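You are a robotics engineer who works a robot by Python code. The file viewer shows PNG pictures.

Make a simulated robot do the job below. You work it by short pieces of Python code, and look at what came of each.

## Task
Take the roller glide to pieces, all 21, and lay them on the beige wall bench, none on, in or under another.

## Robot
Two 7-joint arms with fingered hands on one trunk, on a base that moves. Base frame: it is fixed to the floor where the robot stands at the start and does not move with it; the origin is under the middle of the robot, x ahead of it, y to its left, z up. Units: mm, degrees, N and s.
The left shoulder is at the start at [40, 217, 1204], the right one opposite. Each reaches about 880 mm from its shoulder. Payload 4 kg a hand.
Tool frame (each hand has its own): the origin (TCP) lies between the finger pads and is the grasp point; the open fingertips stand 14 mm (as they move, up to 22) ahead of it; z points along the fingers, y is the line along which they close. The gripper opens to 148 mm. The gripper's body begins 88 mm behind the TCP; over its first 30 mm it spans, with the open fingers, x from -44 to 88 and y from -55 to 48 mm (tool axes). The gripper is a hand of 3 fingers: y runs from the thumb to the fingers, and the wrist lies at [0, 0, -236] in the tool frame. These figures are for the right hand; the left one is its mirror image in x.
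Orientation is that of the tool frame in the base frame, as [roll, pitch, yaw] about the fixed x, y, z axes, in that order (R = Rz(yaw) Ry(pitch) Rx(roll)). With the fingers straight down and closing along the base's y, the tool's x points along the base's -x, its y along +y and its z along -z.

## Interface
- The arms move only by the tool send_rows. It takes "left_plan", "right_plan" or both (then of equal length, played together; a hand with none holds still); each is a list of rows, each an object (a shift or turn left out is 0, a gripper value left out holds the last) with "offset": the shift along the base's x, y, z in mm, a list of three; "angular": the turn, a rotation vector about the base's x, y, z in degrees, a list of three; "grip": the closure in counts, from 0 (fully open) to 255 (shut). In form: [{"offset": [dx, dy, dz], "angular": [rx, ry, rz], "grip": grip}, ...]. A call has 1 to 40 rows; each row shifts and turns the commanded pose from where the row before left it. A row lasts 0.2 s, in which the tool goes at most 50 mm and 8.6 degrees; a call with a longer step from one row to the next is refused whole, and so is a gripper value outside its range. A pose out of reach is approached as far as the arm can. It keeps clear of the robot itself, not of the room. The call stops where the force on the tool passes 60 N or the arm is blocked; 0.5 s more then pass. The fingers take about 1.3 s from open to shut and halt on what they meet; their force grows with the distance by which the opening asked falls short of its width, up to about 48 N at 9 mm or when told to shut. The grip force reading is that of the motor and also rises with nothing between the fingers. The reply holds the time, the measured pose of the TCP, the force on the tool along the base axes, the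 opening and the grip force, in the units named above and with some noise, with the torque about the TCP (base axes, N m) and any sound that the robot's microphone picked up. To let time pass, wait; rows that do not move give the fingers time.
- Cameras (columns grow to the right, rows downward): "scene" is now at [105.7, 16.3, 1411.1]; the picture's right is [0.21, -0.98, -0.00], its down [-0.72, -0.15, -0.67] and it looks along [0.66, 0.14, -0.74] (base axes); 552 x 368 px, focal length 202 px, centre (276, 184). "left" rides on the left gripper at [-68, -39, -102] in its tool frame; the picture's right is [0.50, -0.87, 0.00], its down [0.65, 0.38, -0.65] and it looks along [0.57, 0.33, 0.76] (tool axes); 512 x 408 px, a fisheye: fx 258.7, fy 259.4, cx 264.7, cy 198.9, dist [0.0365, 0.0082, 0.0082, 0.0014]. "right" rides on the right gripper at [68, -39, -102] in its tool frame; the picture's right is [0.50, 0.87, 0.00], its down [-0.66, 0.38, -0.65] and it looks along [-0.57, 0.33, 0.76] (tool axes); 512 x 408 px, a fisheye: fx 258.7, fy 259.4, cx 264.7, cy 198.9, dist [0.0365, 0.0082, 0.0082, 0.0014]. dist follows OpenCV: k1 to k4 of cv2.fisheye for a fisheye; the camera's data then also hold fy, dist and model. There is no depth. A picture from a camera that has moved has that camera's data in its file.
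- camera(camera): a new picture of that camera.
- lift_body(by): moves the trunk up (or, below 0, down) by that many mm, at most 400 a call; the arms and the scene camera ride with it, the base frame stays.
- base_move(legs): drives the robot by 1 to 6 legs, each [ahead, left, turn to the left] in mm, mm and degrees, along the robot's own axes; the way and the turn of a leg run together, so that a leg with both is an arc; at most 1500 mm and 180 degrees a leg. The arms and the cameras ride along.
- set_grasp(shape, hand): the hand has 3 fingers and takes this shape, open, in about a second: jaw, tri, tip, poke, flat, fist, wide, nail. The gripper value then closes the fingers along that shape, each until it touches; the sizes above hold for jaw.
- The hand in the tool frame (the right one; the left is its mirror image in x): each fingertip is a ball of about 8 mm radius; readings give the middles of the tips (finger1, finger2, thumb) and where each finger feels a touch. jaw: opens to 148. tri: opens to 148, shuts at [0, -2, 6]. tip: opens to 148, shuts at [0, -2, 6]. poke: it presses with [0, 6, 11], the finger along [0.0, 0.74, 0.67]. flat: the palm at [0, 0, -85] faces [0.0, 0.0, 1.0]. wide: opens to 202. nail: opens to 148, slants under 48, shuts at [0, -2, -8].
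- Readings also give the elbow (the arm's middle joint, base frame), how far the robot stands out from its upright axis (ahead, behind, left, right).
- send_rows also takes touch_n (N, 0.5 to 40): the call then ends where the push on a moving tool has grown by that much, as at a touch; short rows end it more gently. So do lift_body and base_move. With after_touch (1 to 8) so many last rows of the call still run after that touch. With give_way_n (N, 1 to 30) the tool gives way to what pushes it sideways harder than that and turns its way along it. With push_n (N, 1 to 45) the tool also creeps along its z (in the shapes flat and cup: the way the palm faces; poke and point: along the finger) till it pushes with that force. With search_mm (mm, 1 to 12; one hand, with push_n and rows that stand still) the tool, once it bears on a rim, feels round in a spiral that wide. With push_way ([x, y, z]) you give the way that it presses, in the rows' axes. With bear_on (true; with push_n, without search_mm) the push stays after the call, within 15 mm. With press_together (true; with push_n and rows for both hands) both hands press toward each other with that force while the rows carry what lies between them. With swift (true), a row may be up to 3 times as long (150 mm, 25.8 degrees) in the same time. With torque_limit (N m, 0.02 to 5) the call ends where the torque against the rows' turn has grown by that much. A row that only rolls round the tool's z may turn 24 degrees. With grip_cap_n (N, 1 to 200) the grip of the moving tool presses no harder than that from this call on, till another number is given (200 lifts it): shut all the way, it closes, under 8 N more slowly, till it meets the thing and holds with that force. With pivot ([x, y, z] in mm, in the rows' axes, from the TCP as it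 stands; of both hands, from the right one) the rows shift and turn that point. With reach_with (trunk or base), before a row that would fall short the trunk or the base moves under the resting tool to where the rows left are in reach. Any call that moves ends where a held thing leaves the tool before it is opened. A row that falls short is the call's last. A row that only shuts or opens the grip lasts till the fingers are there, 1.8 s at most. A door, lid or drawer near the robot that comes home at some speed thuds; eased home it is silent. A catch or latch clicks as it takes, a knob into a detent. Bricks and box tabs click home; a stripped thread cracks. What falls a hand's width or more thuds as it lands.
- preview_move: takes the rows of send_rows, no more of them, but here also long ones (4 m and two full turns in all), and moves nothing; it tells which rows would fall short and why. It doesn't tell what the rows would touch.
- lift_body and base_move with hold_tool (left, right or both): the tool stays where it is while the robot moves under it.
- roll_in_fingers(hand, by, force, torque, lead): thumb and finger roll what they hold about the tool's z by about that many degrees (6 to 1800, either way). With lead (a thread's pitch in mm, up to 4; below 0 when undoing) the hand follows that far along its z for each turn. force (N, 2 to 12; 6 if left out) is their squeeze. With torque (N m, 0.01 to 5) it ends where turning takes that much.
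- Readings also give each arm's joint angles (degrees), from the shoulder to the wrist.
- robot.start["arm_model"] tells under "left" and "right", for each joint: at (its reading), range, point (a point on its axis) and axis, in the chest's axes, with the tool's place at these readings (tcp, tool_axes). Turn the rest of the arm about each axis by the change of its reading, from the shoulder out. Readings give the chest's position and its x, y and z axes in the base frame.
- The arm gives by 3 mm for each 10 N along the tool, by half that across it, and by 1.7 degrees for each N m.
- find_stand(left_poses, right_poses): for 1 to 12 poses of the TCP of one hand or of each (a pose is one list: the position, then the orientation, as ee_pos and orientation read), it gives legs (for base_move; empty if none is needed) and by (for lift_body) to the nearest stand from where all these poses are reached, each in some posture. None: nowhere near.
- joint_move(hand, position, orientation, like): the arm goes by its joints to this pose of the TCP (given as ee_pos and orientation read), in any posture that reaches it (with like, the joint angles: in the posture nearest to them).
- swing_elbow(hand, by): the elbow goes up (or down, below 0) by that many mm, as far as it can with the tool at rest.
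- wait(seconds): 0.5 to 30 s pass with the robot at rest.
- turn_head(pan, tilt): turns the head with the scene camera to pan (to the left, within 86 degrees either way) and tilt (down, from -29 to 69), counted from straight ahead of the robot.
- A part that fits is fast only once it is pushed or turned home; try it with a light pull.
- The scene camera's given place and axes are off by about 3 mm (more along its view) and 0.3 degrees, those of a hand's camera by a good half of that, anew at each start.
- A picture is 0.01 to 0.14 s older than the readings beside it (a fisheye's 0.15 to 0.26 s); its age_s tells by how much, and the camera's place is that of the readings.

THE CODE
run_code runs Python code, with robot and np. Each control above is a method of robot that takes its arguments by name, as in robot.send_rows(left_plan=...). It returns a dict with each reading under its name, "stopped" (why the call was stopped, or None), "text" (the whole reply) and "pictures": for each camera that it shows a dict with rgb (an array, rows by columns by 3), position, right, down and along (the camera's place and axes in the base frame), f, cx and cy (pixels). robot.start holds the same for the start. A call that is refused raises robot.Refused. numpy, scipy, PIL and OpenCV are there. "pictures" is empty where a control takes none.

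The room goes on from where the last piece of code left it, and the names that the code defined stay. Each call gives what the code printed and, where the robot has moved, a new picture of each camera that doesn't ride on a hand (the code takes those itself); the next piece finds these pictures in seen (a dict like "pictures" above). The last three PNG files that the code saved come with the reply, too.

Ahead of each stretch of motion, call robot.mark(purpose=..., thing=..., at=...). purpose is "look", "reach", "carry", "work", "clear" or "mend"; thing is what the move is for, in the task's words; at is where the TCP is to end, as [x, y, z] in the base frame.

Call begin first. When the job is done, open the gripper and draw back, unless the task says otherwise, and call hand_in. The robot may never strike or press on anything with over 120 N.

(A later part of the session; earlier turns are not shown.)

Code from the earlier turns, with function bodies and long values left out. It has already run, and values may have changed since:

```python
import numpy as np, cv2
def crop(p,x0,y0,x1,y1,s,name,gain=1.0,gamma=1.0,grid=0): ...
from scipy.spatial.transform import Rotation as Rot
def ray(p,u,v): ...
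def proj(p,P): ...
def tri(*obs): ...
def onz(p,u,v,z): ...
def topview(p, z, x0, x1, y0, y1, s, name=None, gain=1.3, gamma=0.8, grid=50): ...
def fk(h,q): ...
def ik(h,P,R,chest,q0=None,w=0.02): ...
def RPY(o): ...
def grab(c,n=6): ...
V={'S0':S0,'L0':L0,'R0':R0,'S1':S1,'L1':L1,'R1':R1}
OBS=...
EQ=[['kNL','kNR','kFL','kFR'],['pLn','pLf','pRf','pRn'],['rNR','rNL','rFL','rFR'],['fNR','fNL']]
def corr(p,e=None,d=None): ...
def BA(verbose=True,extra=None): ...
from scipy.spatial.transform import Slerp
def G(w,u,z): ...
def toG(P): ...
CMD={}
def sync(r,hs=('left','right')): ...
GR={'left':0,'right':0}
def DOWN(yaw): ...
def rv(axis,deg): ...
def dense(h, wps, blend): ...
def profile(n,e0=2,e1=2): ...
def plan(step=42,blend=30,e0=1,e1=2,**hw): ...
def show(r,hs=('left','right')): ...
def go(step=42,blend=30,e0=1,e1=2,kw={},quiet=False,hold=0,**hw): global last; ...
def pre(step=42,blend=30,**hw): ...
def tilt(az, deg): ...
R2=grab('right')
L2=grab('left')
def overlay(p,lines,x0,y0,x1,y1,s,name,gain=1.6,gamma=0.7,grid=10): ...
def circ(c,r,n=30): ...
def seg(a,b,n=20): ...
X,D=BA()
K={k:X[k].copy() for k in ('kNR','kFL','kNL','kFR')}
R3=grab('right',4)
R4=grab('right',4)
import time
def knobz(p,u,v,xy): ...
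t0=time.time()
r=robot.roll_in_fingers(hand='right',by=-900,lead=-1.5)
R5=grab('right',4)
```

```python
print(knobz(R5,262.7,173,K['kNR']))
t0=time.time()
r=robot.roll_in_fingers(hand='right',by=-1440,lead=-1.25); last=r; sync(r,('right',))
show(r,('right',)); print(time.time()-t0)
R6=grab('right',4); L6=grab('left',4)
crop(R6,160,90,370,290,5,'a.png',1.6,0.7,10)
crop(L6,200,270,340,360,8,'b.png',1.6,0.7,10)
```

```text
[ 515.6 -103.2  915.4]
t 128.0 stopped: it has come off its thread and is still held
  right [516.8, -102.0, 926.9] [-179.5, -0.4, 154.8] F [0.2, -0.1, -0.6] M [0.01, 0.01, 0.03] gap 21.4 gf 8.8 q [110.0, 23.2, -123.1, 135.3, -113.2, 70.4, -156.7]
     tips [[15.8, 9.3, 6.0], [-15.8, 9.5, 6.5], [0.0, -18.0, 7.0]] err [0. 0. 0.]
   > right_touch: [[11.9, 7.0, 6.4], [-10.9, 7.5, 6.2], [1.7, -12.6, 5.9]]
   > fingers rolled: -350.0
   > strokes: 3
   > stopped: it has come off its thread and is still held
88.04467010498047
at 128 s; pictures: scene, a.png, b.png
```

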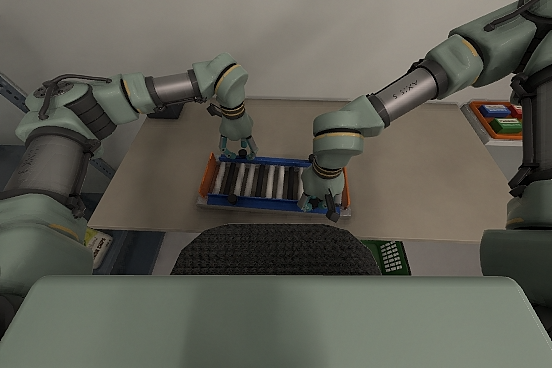

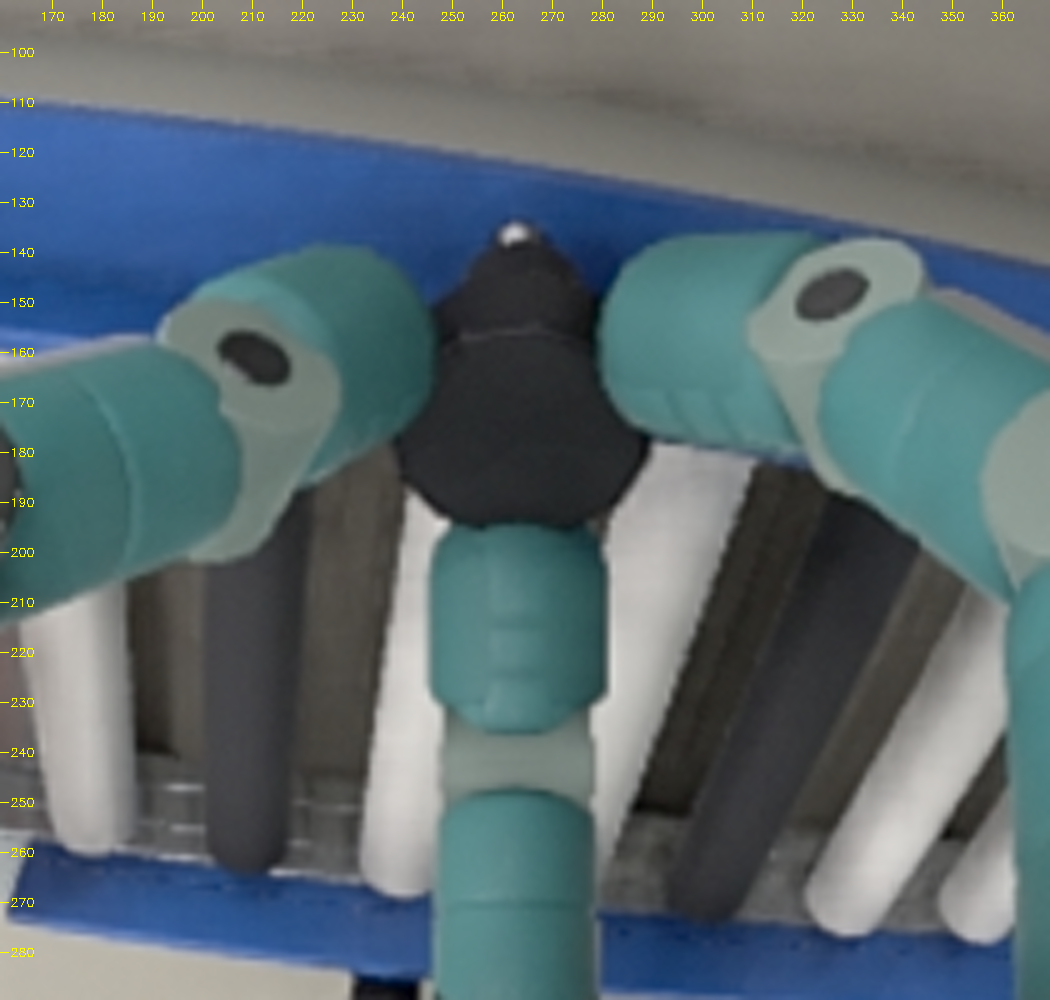

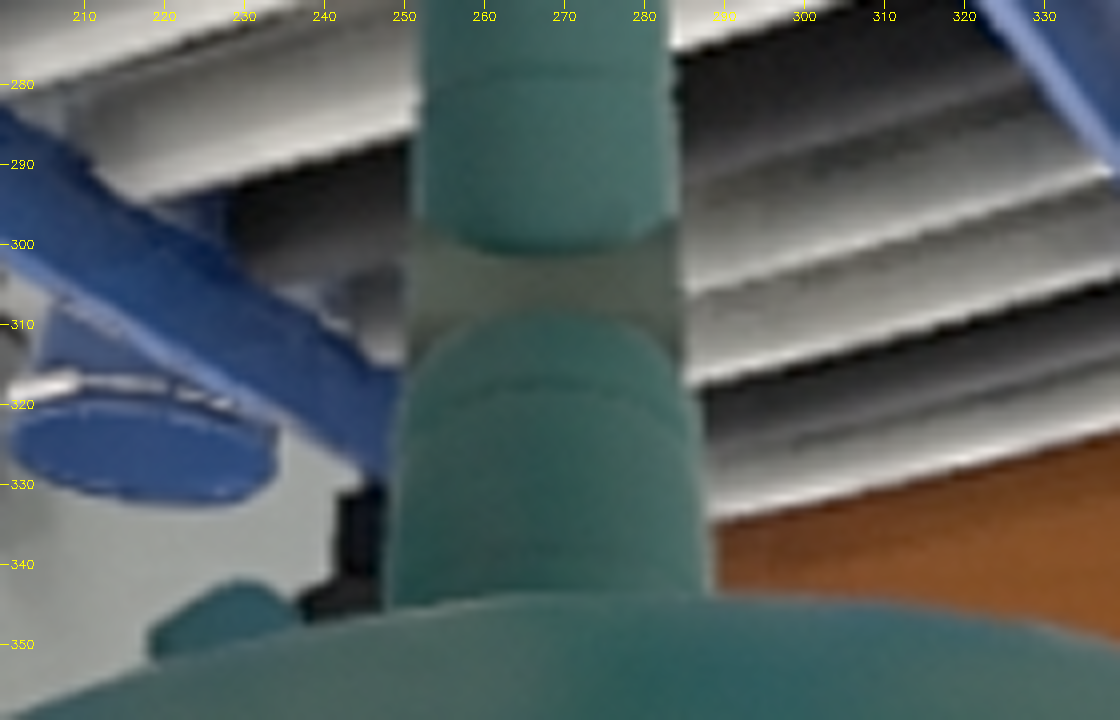

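```python
GR['right']=None
def dense(h,wps,blend):
    P=[CMD[h][0]];R=[CMD[h][1]];g=[GR[h]]
    for w in wps:
        w=list(w)+[None]*(3-len(w))
        P.append(np.array(w[0],float) if w[0] is not None else P[-1]);R.append(R[-1] if w[1] is None else w[1]);g.append(g[-1] if w[2] is None else w[2])
    L=[max(np.linalg.norm(P[i+1]-P[i]),np.degrees(Rot.from_matrix(R[i+1]@R[i].T).magnitude())*5.2,1e-3) for i in range(len(P)-1)]
    s=np.r_[0,np.cumsum(L)]; sl=Slerp(s,Rot.from_matrix(R)); P=np.array(P)
    keep=all(a==g[0] for a in g)
    if not keep and g[0] is None: g=[255*(1-last[h+'_finger_gap']/148) if a is None else a for a in g]
    def lin(t): return np.array([np.interp(t,s,P[:,k]) for k in range(3)])
    def at(t):
        t=min(max(t,0),s[-1]); p=lin(t)
        for i in range(1,len(s)-1):
            b=min(blend,L[i-1]/2,L[i]/2)
            if abs(t-s[i])<b:
                a=(t-s[i]+b)/(2*b); p=(1-a)**2*lin(s[i]-b)+2*a*(1-a)*P[i]+a*a*lin(s[i]+b)
        return p,sl(t).as_matrix(),(None if keep else np.interp(t,s,g))
    return at,s[-1]
def plan(step=42,blend=30,e0=1,e1=2,**hw):
    D={h:dense(h,w,blend) for h,w in hw.items()}
    Lm=max(d[1] for d in D.values()); n=1
    while profile(n,e0,e1)[1]*Lm>step: n+=1
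    fr=profile(n,e0,e1)[0]; out={}; end={}
    for h,(at,L) in D.items():
        p,R=CMD[h]; rows=[]
        for f in fr:
            p2,R2,g=at(f*L)
            row={'offset':(p2-p).tolist(),'angular':np.degrees(Rot.from_matrix(R2@R.T).as_rotvec()).tolist()}
            if g is not None: row['grip']=int(round(g))
            rows.append(row); p,R=p2,R2
        out[h+'_plan']=rows; end[h]=(p,R,GR[h] if g is None else int(round(g)))
    return out,end
robot.mark(purpose="carry",thing="knob of the near rail, right",at=[850,-330,872])
r=go(step=10,right=[(CMD['right'][0]+[0,0,45],)])
R7=grab('right',4); S7=grab('scene',4); L7=grab('left',4)
crop(R7,160,70,370,270,5,'a.png',1.6,0.7,10)
crop(S7,270,160,370,230,12,'b.png',1.6,0.7,10)
crop(L7,200,290,300,360,10,'c.png',1.6,0.7,10)
```

```text
t 129.5 stopped: None
  right [516.6, -103.6, 971.9] [-179.5, -0.4, 154.8] F [0.9, -0.6, -0.9] M [-0.01, -0.05, -0.01] gap 23.5 gf 47.6 q [115.8, 25.0, -119.2, 136.1, -105.1, 72.6, -161.4]
     tips [[15.7, 9.9, 5.1], [-14.3, 10.1, 5.6], [0.0, -15.3, 4.4]] err [-0.2 -1.6  0. ]
   > right_touch: [[12.6, 9.2, 4.8], [-11.1, 8.5, 5.2], [0.2, -11.3, 4.3]]
   > right joints allow a turn about the tool's z of: [360.0, -10.0]
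at 130 s; pictures: scene, a.png, b.png, c.png
```

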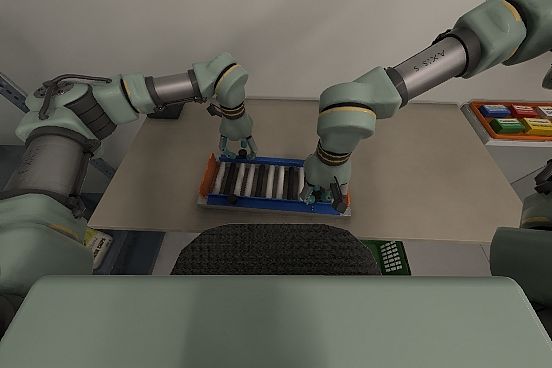

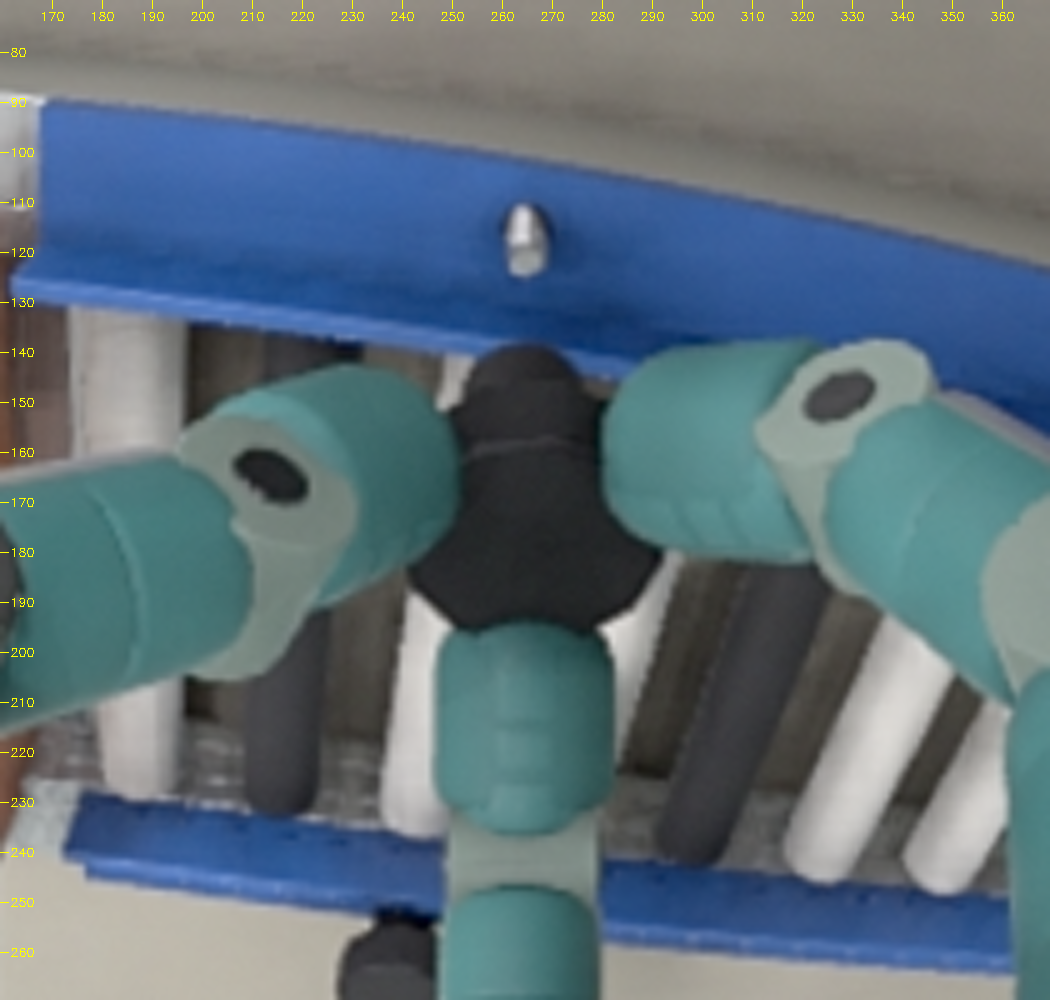

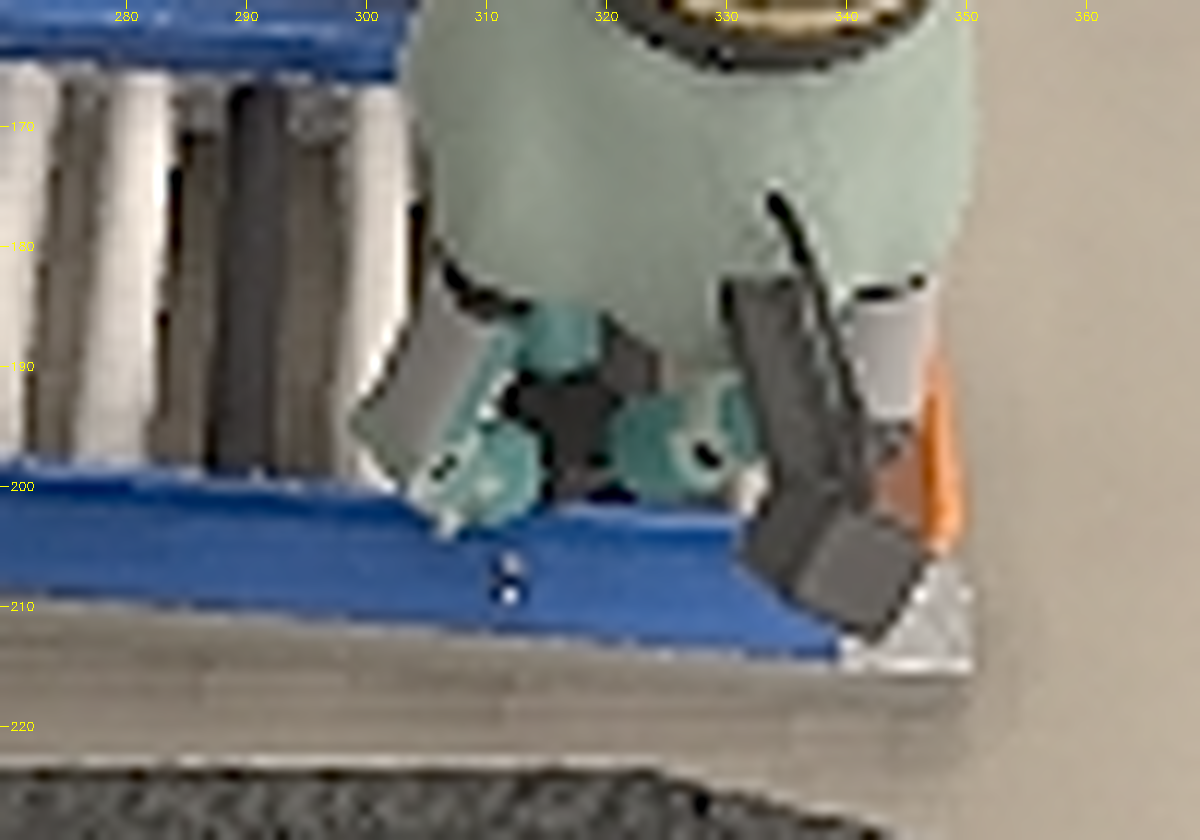

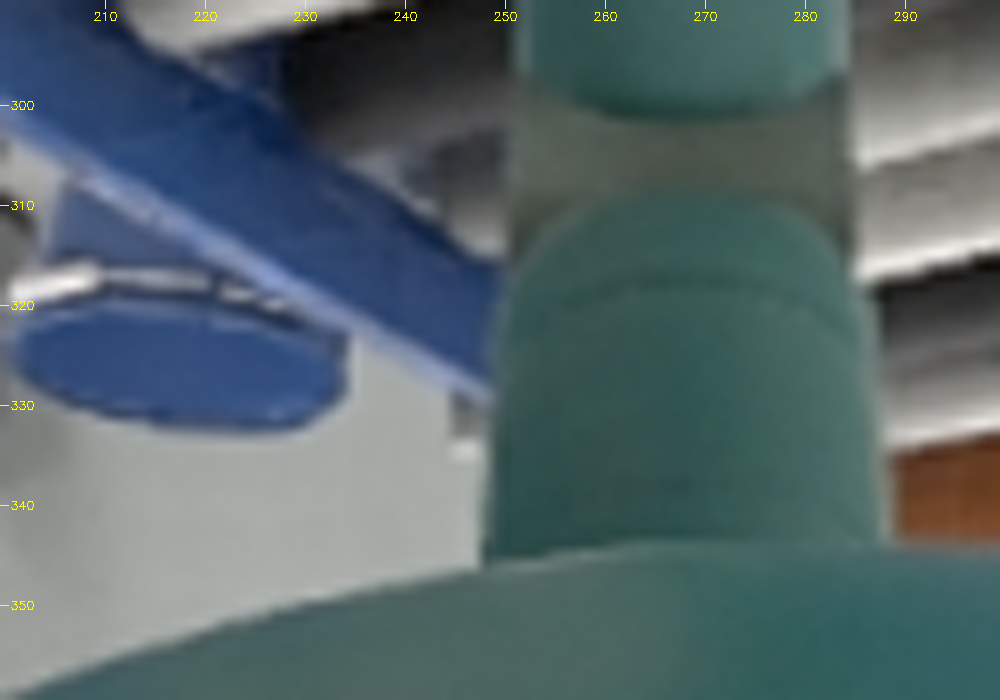

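```python
ZB=851.0
P=np.array([750,-430,0.])
robot.mark(purpose="carry",thing="knob of the near rail, right",at=[750,-430,886])
r=go(right=[([600,-230,985],DOWN(125)),(P+[0,0,960],DOWN(85)),(P+[0,0,897],DOWN(75))],kw=dict(grip_cap_n=12),blend=60)
R8=grab('right',3)
r=go(step=3,e0=0,e1=0,right=[(P+[0,0,879],)],kw=dict(touch_n=2))
R9=grab('right',3)
crop(R8,160,70,370,270,4,'a.png',1.6,0.7,10)
crop(R9,160,70,370,270,4,'b.png',1.6,0.7,10)
```

```text
t 132.3 stopped: None
  right [654.4, -301.2, 977.2] [179.8, 0.5, 110.6] F [-1.3, 0.4, -0.2] M [0.01, 0.01, -0.01] gap 21.4 gf 11.7 q [125.4, 45.6, -140.6, 109.6, -93.7, 71.9, -171.6]
     tips [[16.5, 9.1, 6.0], [-16.0, 9.3, 5.7], [-0.1, -17.4, 4.8]] err [-95.6 128.8  80.2]
   > right_touch: [[11.9, 7.0, 6.0], [-11.2, 6.3, 5.9], [0.8, -11.1, 6.5]]
   > right hand out of reach, approached as far as the arm can: row 7 (row 7: joint 7 at its end (1 is at the shoulder); short by 20.0 mm and 3.0 degrees)
   > right joints allow a turn about the tool's z of: [350.0, 0.0]
t 134.0 stopped: None
  right [653.1, -302.4, 959.4] [179.8, 0.5, 110.6] F [-0.7, 0.0, -0.6] M [-0.03, -0.02, 0.01] gap 21.4 gf 12.3 q [117.3, 49.8, -130.7, 109.4, -102.3, 78.8, -171.6]
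     tips [[16.5, 9.1, 6.0], [-16.0, 9.3, 5.7], [-0.1, -17.4, 4.8]] err [-96.9 127.6  80.4]
   > right_touch: [[12.3, 7.5, 5.9], [-10.9, 7.0, 6.7], [0.9, -11.5, 5.6]]
   > right joints allow a turn about the tool's z of: [360.0, 0.0]
at 134 s; pictures: scene, a.png, b.png
```

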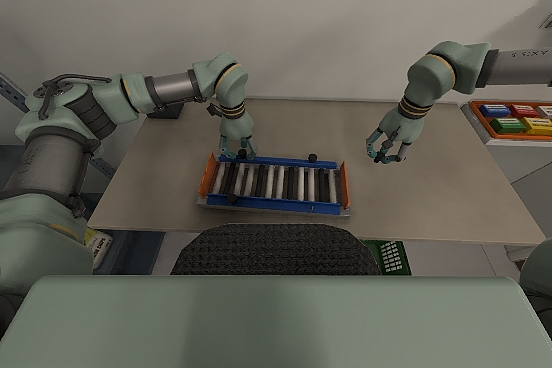

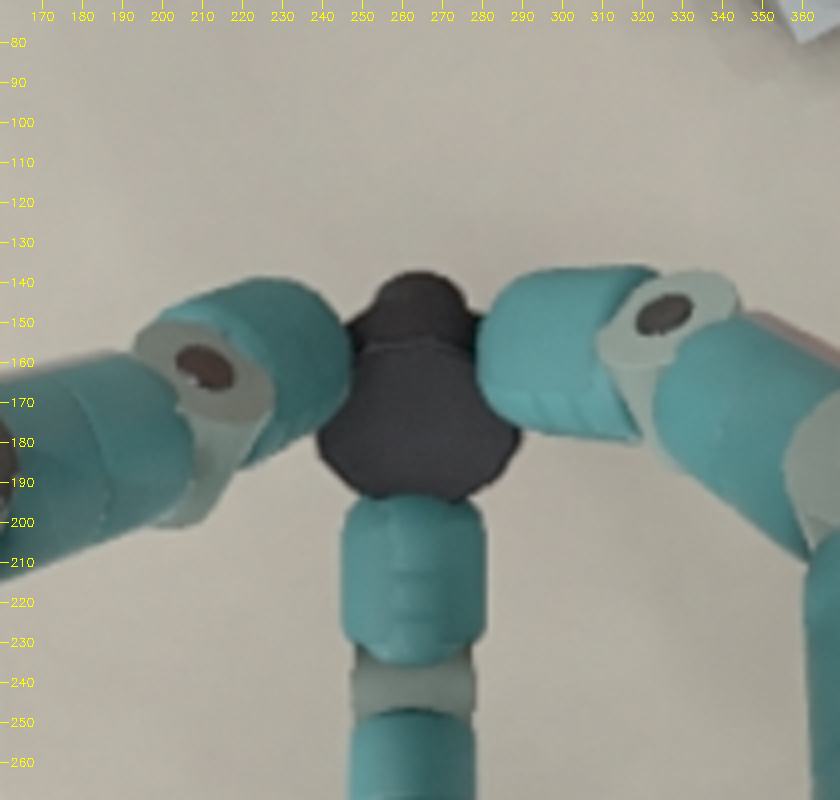

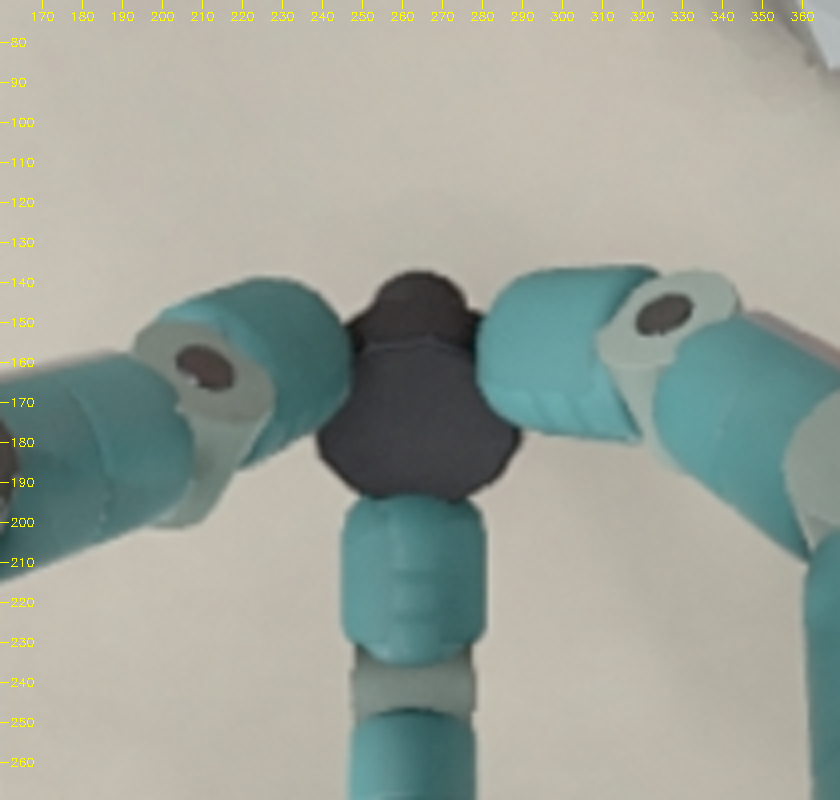

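```python
sync(last,('right',))
class Halt(Exception): pass
def go(step=42,blend=30,e0=1,e1=2,kw={},quiet=False,hold=0,check=True,**hw):
    global last
    out,end=plan(step,blend,e0,e1,**hw)
    for k in out: out[k]+= [{} for _ in range(hold)]
    n=len(next(iter(out.values())))
    if check:
        t=robot.preview_move(**{k:v[:40] for k,v in out.items()})['text']
        if not t.startswith('every row is in reach'): raise Halt('preview: '+t)
    short=False
    for i in range(0,n,40):
        r=robot.send_rows(**{k:v[i:i+40] for k,v in out.items()},**kw); last=r
        short='out of reach' in r['text']
        if r['stopped'] or short: break
    for h,(p,R,g) in end.items(): CMD[h]=[p,R]; GR[h]=g
    if r['stopped'] or short: sync(r,tuple(end))
    if not quiet or r['stopped'] or short: show(r,tuple(end))
    if short or (r['stopped'] and 'touch_n' not in kw): raise Halt(str(r['stopped']))
    return r
r=go(right=[([700,-370,945],DOWN(50)),(P+[0,0,897],DOWN(10))],blend=50)
r=go(step=3,e0=0,e1=0,right=[(P+[0,0,879],)],kw=dict(touch_n=2))
R9=grab('right',3)
crop(R9,160,70,370,270,4,'b.png',1.6,0.7,10)
```

```text
t 137.3 stopped: None
  right [751.3, -430.3, 894.9] [179.7, -0.1, 9.8] F [0.5, 0.1, 0.4] M [0.0, 0.0, 0.01] gap 20.9 gf 8.5 q [98.9, 49.2, -121.7, 70.6, -99.0, 81.0, -105.9]
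     tips [[16.0, 9.6, 7.0], [-16.1, 10.1, 6.2], [-0.6, -17.8, 6.4]] err [ 1.3 -0.3 -2.1]
   > right_touch: [[11.4, 7.0, 5.5], [-10.9, 7.0, 6.2], [1.1, -12.2, 6.4]]
   > right joints allow a turn about the tool's z of: [280.0, -60.0]
t 138.9 stopped: stopped in row 6 (right hand): the force on the tool changed by as much as was asked; the commanded pose now lies on the row's line, as far along as the tool got
  right [751.4, -430.7, 884.2] [179.8, -0.1, 9.7] F [-1.1, 0.0, 0.9] M [-0.01, 0.03, 0.01] gap 21.1 gf 10.4 q [97.5, 49.0, -121.3, 70.0, -98.9, 80.0, -105.6]
     tips [[15.4, 9.1, 5.7], [-16.1, 10.1, 6.2], [0.4, -17.4, 4.7]] err [0. 0. 0.]
   > right_touch: [[11.4, 7.3, 5.6], [-11.2, 7.8, 6.1], [1.0, -12.4, 5.4]]
   > right joints allow a turn about the tool's z of: [280.0, -60.0]
   > stopped in row 6 (right hand): the force on the tool changed by as much as was asked; the commanded pose now lies on the row's line, as far along as the tool got
at 139 s; pictures: scene, b.png
```

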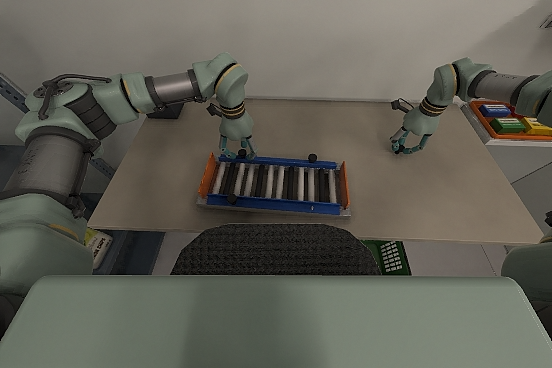

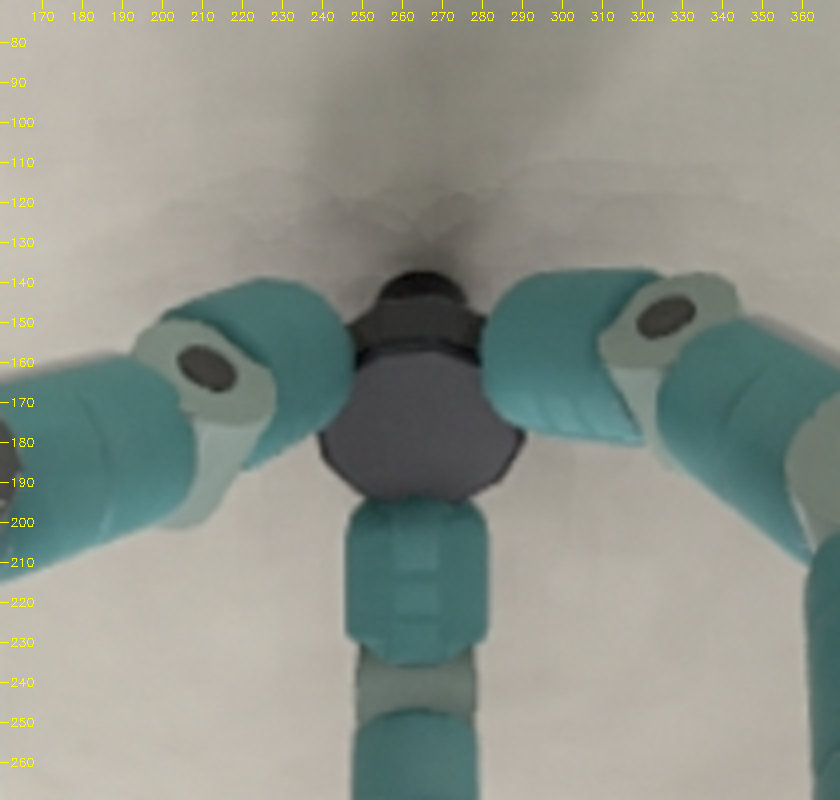

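```python
def gapg(gap): return int(round(255*(1-gap/148)))
def fingers(n=1,kw={},**hg):
    global last
    out={}
    for h,g in hg.items():
        g0=GR[h] if GR[h] is not None and GR[h]<250 else gapg(last[h+'_finger_gap'])
        gs=[g] if n==1 else np.linspace(g0,g,n+1)[1:]
        out[h+'_plan']=[{'grip':int(round(a))} for a in gs]; GR[h]=g
    r=robot.send_rows(**out,**kw); last=r; show(r,tuple(hg)); return r
robot.mark(purpose="clear",thing="knob of the near rail, right",at=[751,-430,935])
r=fingers(n=2,right=184)
p=CMD['right'][0].copy()
robot.mark(purpose="reach",thing="knob of the far rail, right",at=[680,-118,916])
kf=K['kFR']
r=go(right=[(p+[0,0,45],DOWN(0)),([715,-270,975],DOWN(-55)),([kf[0],kf[1],965],DOWN(-115)),([kf[0],kf[1],935],DOWN(-125))],blend=30)
R10=grab('right',3); S10=grab('scene',3)
overlay(R10,[circ([kf[0],kf[1],913.5],13),circ([kf[0],kf[1],901.5],13)],160,70,370,270,4,'a.png')
crop(S10,360,120,440,180,10,'b.png',1.4,0.8,10)
```

```text
t 140.3 stopped: None
  right [751.1, -430.9, 884.1] [179.8, -0.1, 9.7] F [0.2, 0.3, 0.3] M [0.01, 0.0, 0.0] gap 40.1 gf 0.1 q [97.5, 49.0, -121.3, 70.0, -98.9, 79.9, -105.5]
     tips [[25.7, 14.2, 5.6], [-23.6, 13.1, 6.3], [0.1, -29.0, 6.3]] err [-0.3 -0.2 -0.1]
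   > left_mean force: [-0.17, -0.03, 0.27]
   > right_mean force: [0.09, -0.19, 0.36]
   > right joints allow a turn about the tool's z of: [280.0, -60.0]
t 144.7 stopped: None
  right [678.4, -115.2, 935.7] [180.0, 0.2, -124.8] F [-0.1, 0.6, -0.2] M [0.0, 0.02, -0.01] gap 40.7 gf 0.1 q [96.1, 28.6, -104.0, 102.0, -115.1, 92.9, 79.5]
     tips [[25.7, 14.2, 5.6], [-23.6, 13.1, 6.3], [0.1, -29.0, 6.3]] err [-2.   2.4  0.7]
   > right joints allow a turn about the tool's z of: [120.0, -250.0]
at 145 s; pictures: scene, a.png, b.png
```

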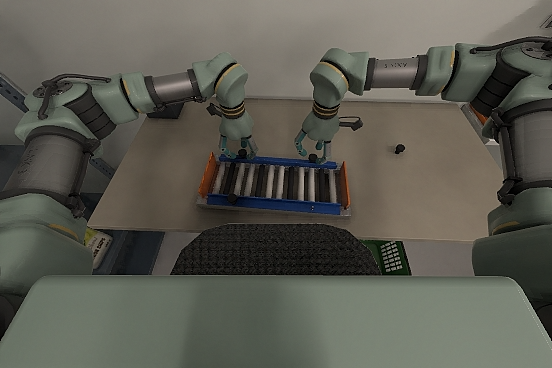

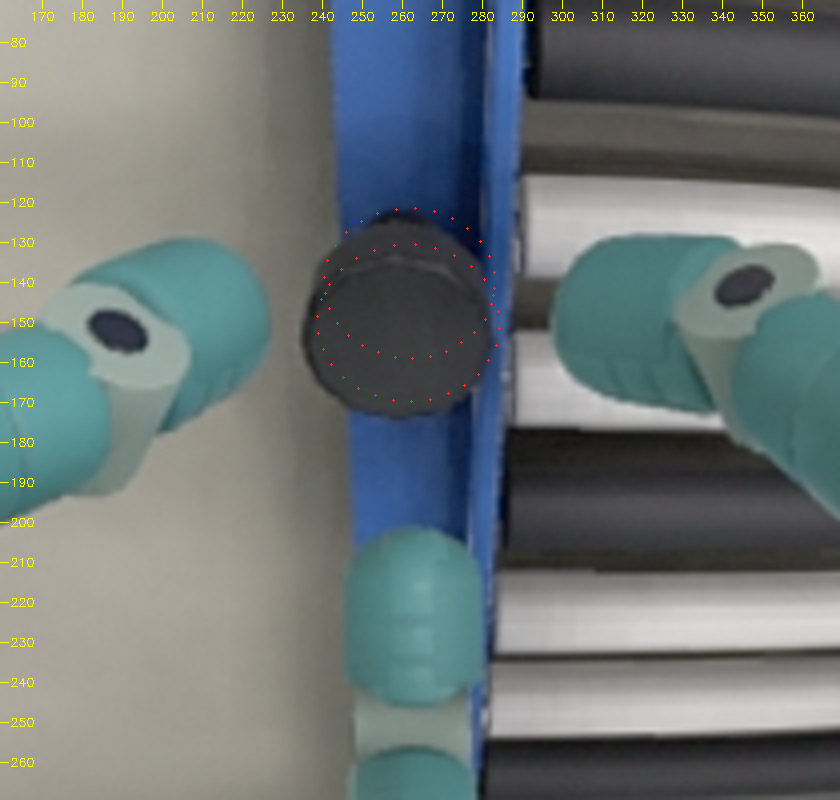

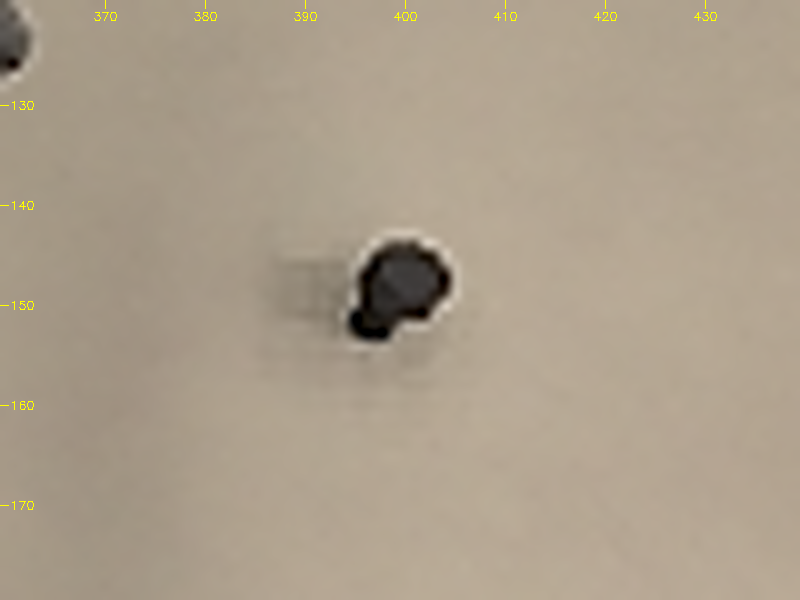

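```python
c=onz(corr(R10),258.3,153.5,913); print(c, onz(corr(R3),261,174.5,913), onz(corr(L2),266.3,136.8,913))
sync(last,('right',))
r=go(step=8,right=[([c[0],c[1],917],)])
robot.mark(purpose="work",thing="knob of the far rail, right",at=[681,-116,926])
r=robot.roll_in_fingers(hand='right',by=-1800,lead=-1.25); last=r; sync(r,('right',)); GR['right']=None
show(r,('right',))
R11=grab('right',3)
crop(R11,160,70,370,270,4,'a.png',1.6,0.7,10)
```

```text
[ 682.5 -115.9  913. ] [ 514.7 -103.2  913. ] [699.  104.9 913. ]
t 146.4 stopped: None
  right [682.9, -117.1, 916.7] [180.0, 0.1, -124.7] F [-0.2, 0.2, -0.2] M [-0.01, 0.0, -0.01] gap 40.7 gf 0.0 q [94.0, 28.1, -104.7, 100.5, -116.2, 91.4, 79.3]
     tips [[25.7, 14.2, 5.6], [-23.6, 13.1, 6.3], [0.1, -29.0, 6.3]] err [ 0.4 -1.2 -0.3]
   > right joints allow a turn about the tool's z of: [120.0, -250.0]
t 210.5 stopped: None
  right [681.0, -117.1, 918.9] [-179.4, 0.2, 105.1] F [0.4, 0.4, 0.1] M [-0.01, 0.01, 0.0] gap 29.4 gf 0.0 q [104.1, 24.3, -119.8, 100.3, -102.1, 76.8, -146.4]
     tips [[19.9, 13.2, 5.5], [-20.1, 11.7, 6.1], [-0.2, -23.9, 5.5]] err [0. 0. 0.]
   > left_mean force: [-0.03, 0.03, 0.14]
   > right_mean force: [-0.33, 0.0, -0.14]
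   > fingers rolled: -950.0
   > strokes: 6
at 211 s; pictures: scene, a.png
```

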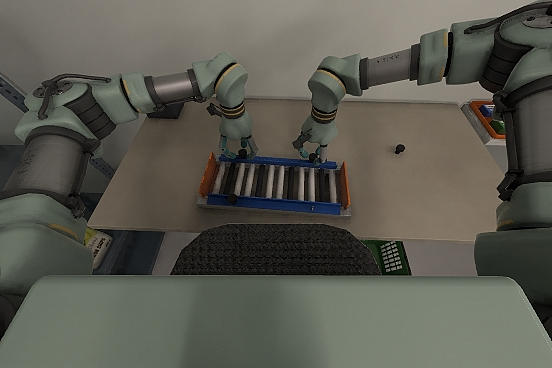

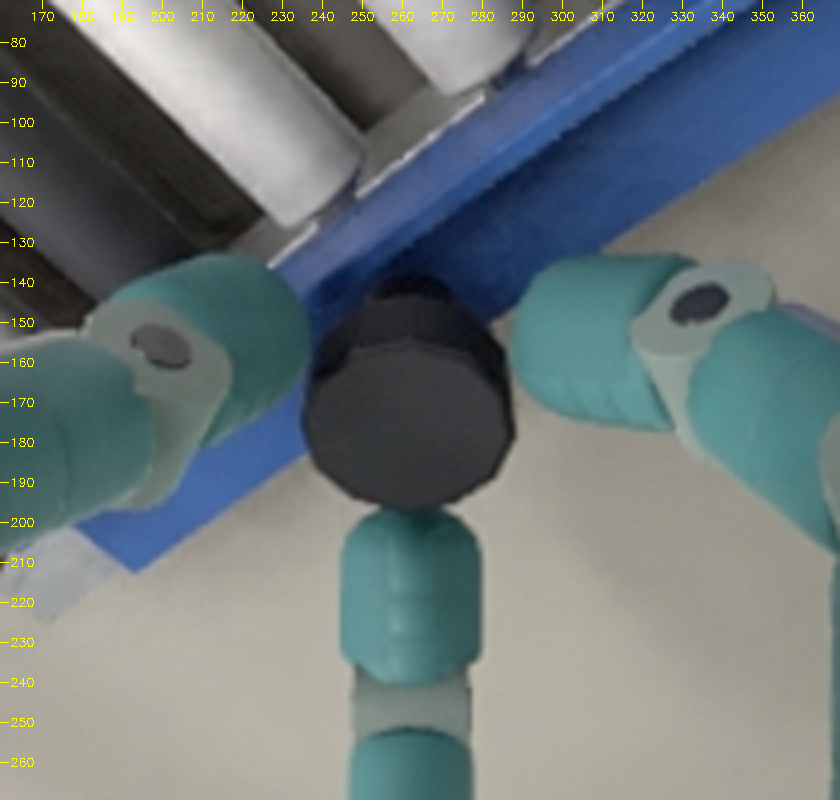

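```python
def undo(h,maxcalls=2):
    global last
    for i in range(maxcalls):
        r=robot.roll_in_fingers(hand=h,by=-1800,lead=-1.25); last=r; sync(r,(h,)); GR[h]=None
        show(r,(h,))
        if r['stopped']: break
    return r
r=undo('right',1)
R11=grab('right',3)
crop(R11,160,70,370,270,4,'a.png',1.6,0.7,10)
```

```text
t 253.7 stopped: it has come off its thread and is still held
  right [681.8, -115.1, 926.0] [-179.4, 0.5, 105.4] F [-0.5, 0.0, 0.2] M [0.01, 0.01, 0.0] gap 22.1 gf 8.6 q [104.5, 24.2, -119.2, 100.0, -102.0, 78.0, -147.3]
     tips [[15.4, 8.5, 6.1], [-15.9, 8.1, 6.0], [-0.1, -18.8, 6.7]] err [0. 0. 0.]
   > right_touch: [[12.3, 5.4, 5.8], [-10.5, 6.0, 6.2], [-0.1, -13.4, 6.1]]
   > fingers rolled: -540.0
   > strokes: 4
   > stopped: it has come off its thread and is still held
at 254 s; pictures: scene, a.png
```

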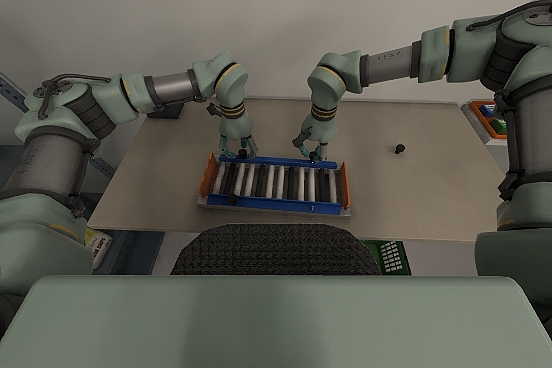

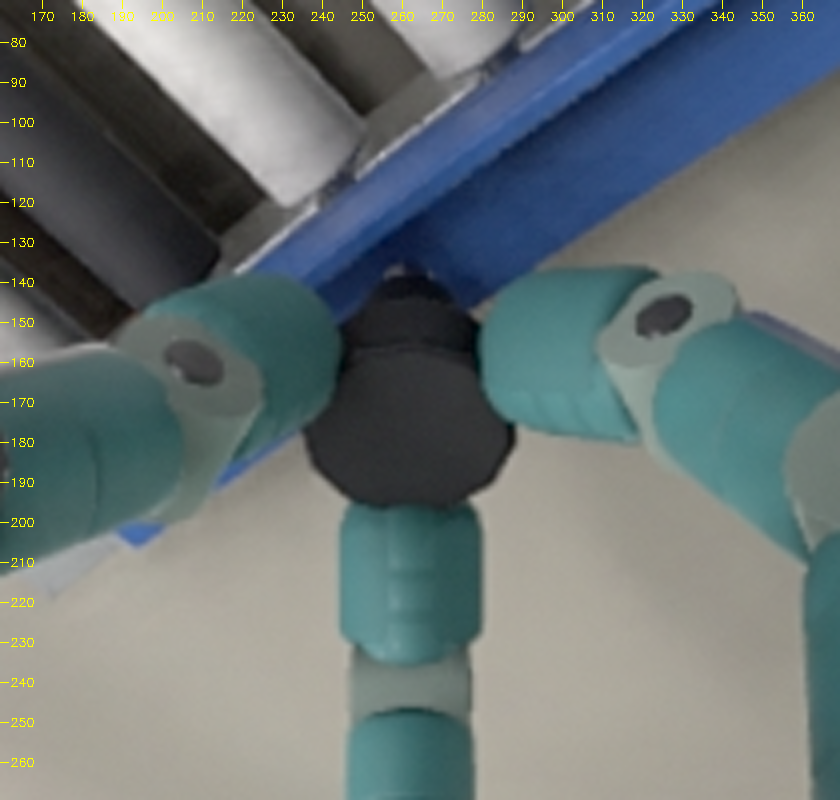

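```python
P=np.array([745,-500,0.]); p=CMD['right'][0].copy()
robot.mark(purpose="carry",thing="knob of the far rail, right",at=[745,-500,884])
r=go(right=[(p+[0,0,25],DOWN(105)),(p+[5,-40,60],DOWN(85)),([725,-400,975],DOWN(10)),(P+[0,0,950],DOWN(-10)),(P+[0,0,894],DOWN(-15))],kw=dict(grip_cap_n=10),blend=40,e0=3)
r=go(step=3,e0=0,e1=0,right=[(P+[0,0,877],)],kw=dict(touch_n=2))
R9=grab('right',3)
crop(R9,160,70,370,270,4,'b.png',1.6,0.7,10)
```

```text
t 258.7 stopped: None
  right [744.6, -500.4, 893.6] [-179.9, -0.1, -15.0] F [-0.7, -0.8, 0.5] M [0.05, -0.04, 0.01] gap 22.4 gf 10.1 q [97.0, 52.3, -120.7, 60.6, -97.2, 83.2, -94.8]
     tips [[15.4, 8.5, 6.1], [-15.9, 8.1, 6.0], [-0.1, -18.8, 6.7]] err [-0.4 -0.4 -0.4]
   > right_touch: [[11.0, 6.0, 5.4], [-11.3, 5.9, 6.6], [0.4, -13.5, 5.9]]
   > right joints allow a turn about the tool's z of: [270.0, -70.0]
t 260.3 stopped: stopped in row 6 (right hand): the force on the tool changed by as much as was asked; the commanded pose now lies on the row's line, as far along as the tool got
  right [745.3, -501.9, 883.3] [-179.9, -0.1, -15.0] F [-0.3, -0.1, 0.7] M [0.03, 0.02, 0.02] gap 22.5 gf 10.7 q [95.3, 51.9, -120.1, 59.6, -96.7, 82.0, -94.8]
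     tips [[15.4, 8.5, 6.1], [-15.9, 8.1, 6.0], [-0.1, -18.6, 4.6]] err [0. 0. 0.]
   > right_touch: [[11.6, 6.1, 6.0], [-10.5, 6.5, 6.6], [-0.1, -13.9, 6.4]]
   > right joints allow a turn about the tool's z of: [270.0, -70.0]
   > stopped in row 6 (right hand): the force on the tool changed by as much as was asked; the commanded pose now lies on the row's line, as far along as the tool got
at 260 s; pictures: scene, b.png
```

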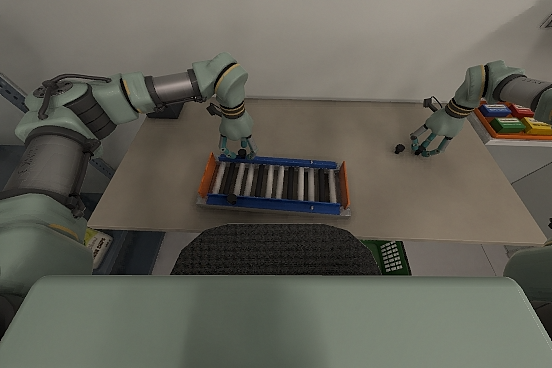

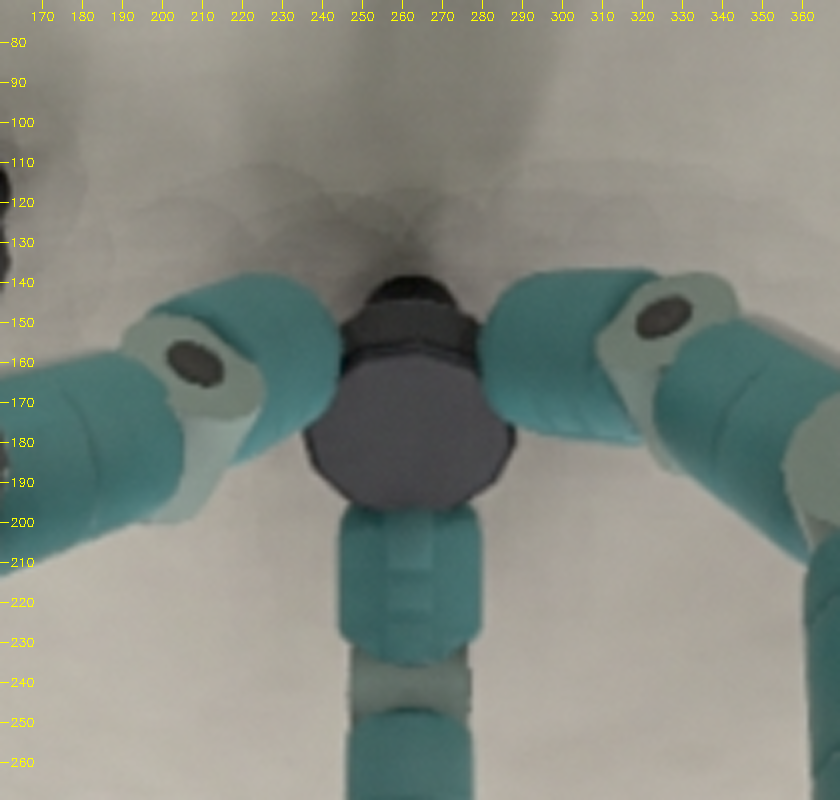

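```python
YAW=-4.9
robot.mark(purpose="clear",thing="knob of the far rail, right",at=[745,-502,935])
r=fingers(n=2,right=184)
p=CMD['right'][0].copy()
T=G(-1.5,-202.6,914)
robot.mark(purpose="reach",thing="right end plate",at=T.round().tolist())
r=go(right=[(p+[0,0,45],DOWN(-22)),([690,-400,975],DOWN(-80)),(T+[15,-40,65],DOWN(-165)),(T+[0,0,35],DOWN(-180+YAW))],blend=30)
R12=grab('right',4); S12=grab('scene',3)
overlay(R12,[seg(G(-73,-206,915),G(71,-206,915))],0,0,512,408,3,'a.png',grid=20)
def tooloff(p,h,r=None):
    r=r or last; R=RPY(r[h+'_orientation']); o=np.array(r[h+'_ee_pos']); q=corr(p)
    t=dict(q); t['position']=R.T@(q['position']-o)
    for k in ('right','down','along'): t[k]=R.T@q[k]
    return t
TR=tooloff(R12,'right'); print(TR['position'])
for nm,uv in (('PIP',(98,174)),('DIP',(171,145.5))):
    o,d=ray(TR,*uv); print(nm,o+d*(10-o[0])/d[0])
```

```text
t 261.8 stopped: None
  right [745.5, -502.2, 883.0] [-179.9, -0.1, -15.0] F [-0.1, 0.1, -0.2] M [0.0, -0.01, -0.01] gap 40.4 gf 0.0 q [95.3, 51.8, -120.1, 59.4, -96.7, 82.0, -94.9]
     tips [[24.4, 14.5, 6.0], [-24.0, 14.3, 6.5], [0.2, -28.8, 6.6]] err [ 0.2 -0.3 -0.3]
   > left_mean force: [-0.07, 0.03, 0.02]
   > right_mean force: [0.27, -0.26, 0.4]
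   > right joints allow a turn about the tool's z of: [270.0, -70.0]
t 267.5 stopped: None
  right [590.8, -200.4, 948.0] [179.7, -0.1, 175.1] F [-0.3, -0.2, -0.3] M [0.04, -0.04, -0.01] gap 40.8 gf 0.1 q [95.3, 47.1, -100.4, 125.4, -121.3, 98.9, 142.5]
     tips [[24.4, 14.5, 6.0], [-25.7, 13.7, 5.9], [0.2, -28.8, 6.6]] err [ 0.6  1.  -1. ]
   > right joints allow a turn about the tool's z of: [60.0, -320.0]
[  71.08547825  -40.09457415 -102.47105115]
PIP [ 10.         -64.92048543 -44.20520155]
DIP [ 10.         -48.45079166 -13.84183089]
at 267 s; pictures: scene, a.png
```

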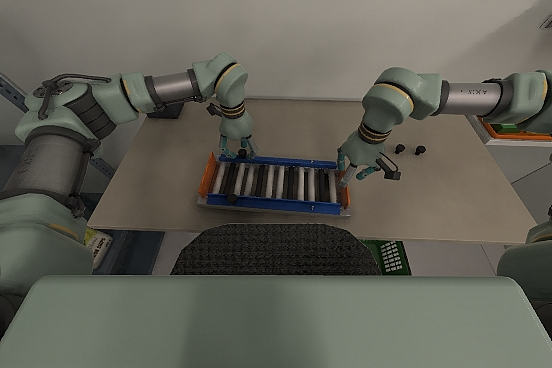

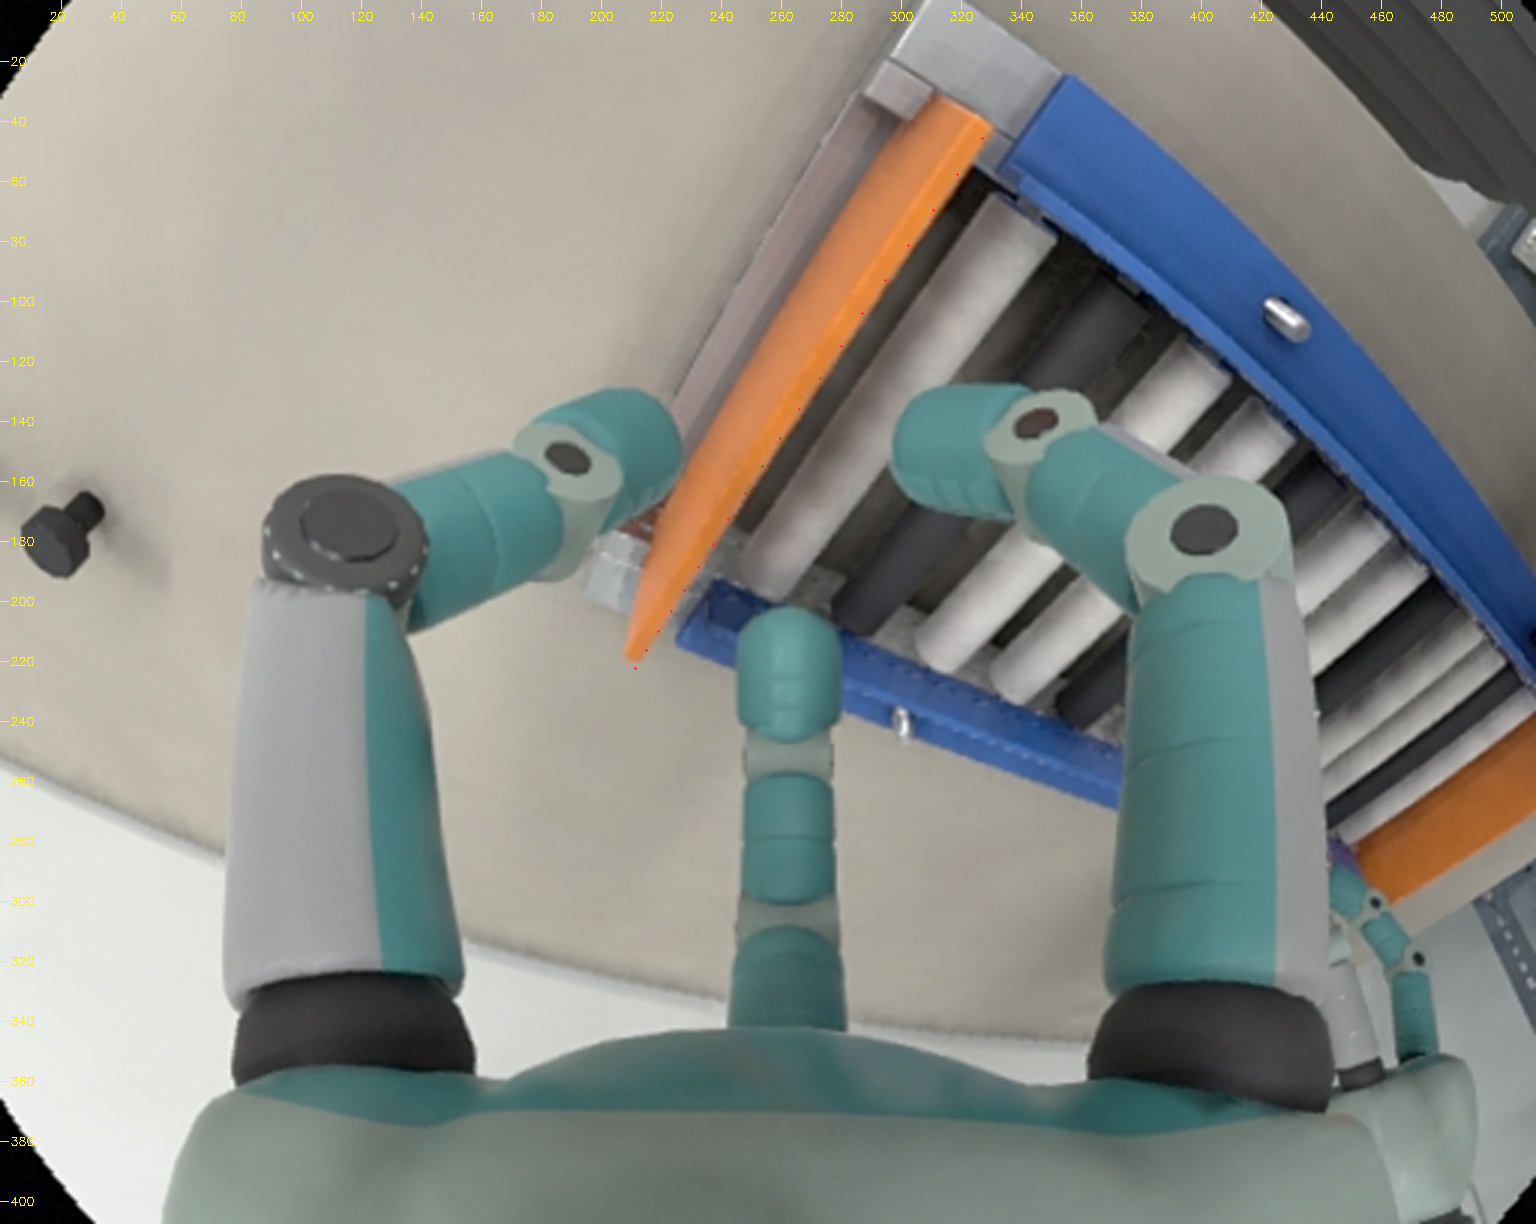

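```python
crop(R12,270,0,390,120,10,'a.png',1.1,0.9,10)
crop(R12,185,150,325,250,10,'b.png',1.1,0.9,10)
```

```text
at 267 s; pictures: a.png, b.png
```

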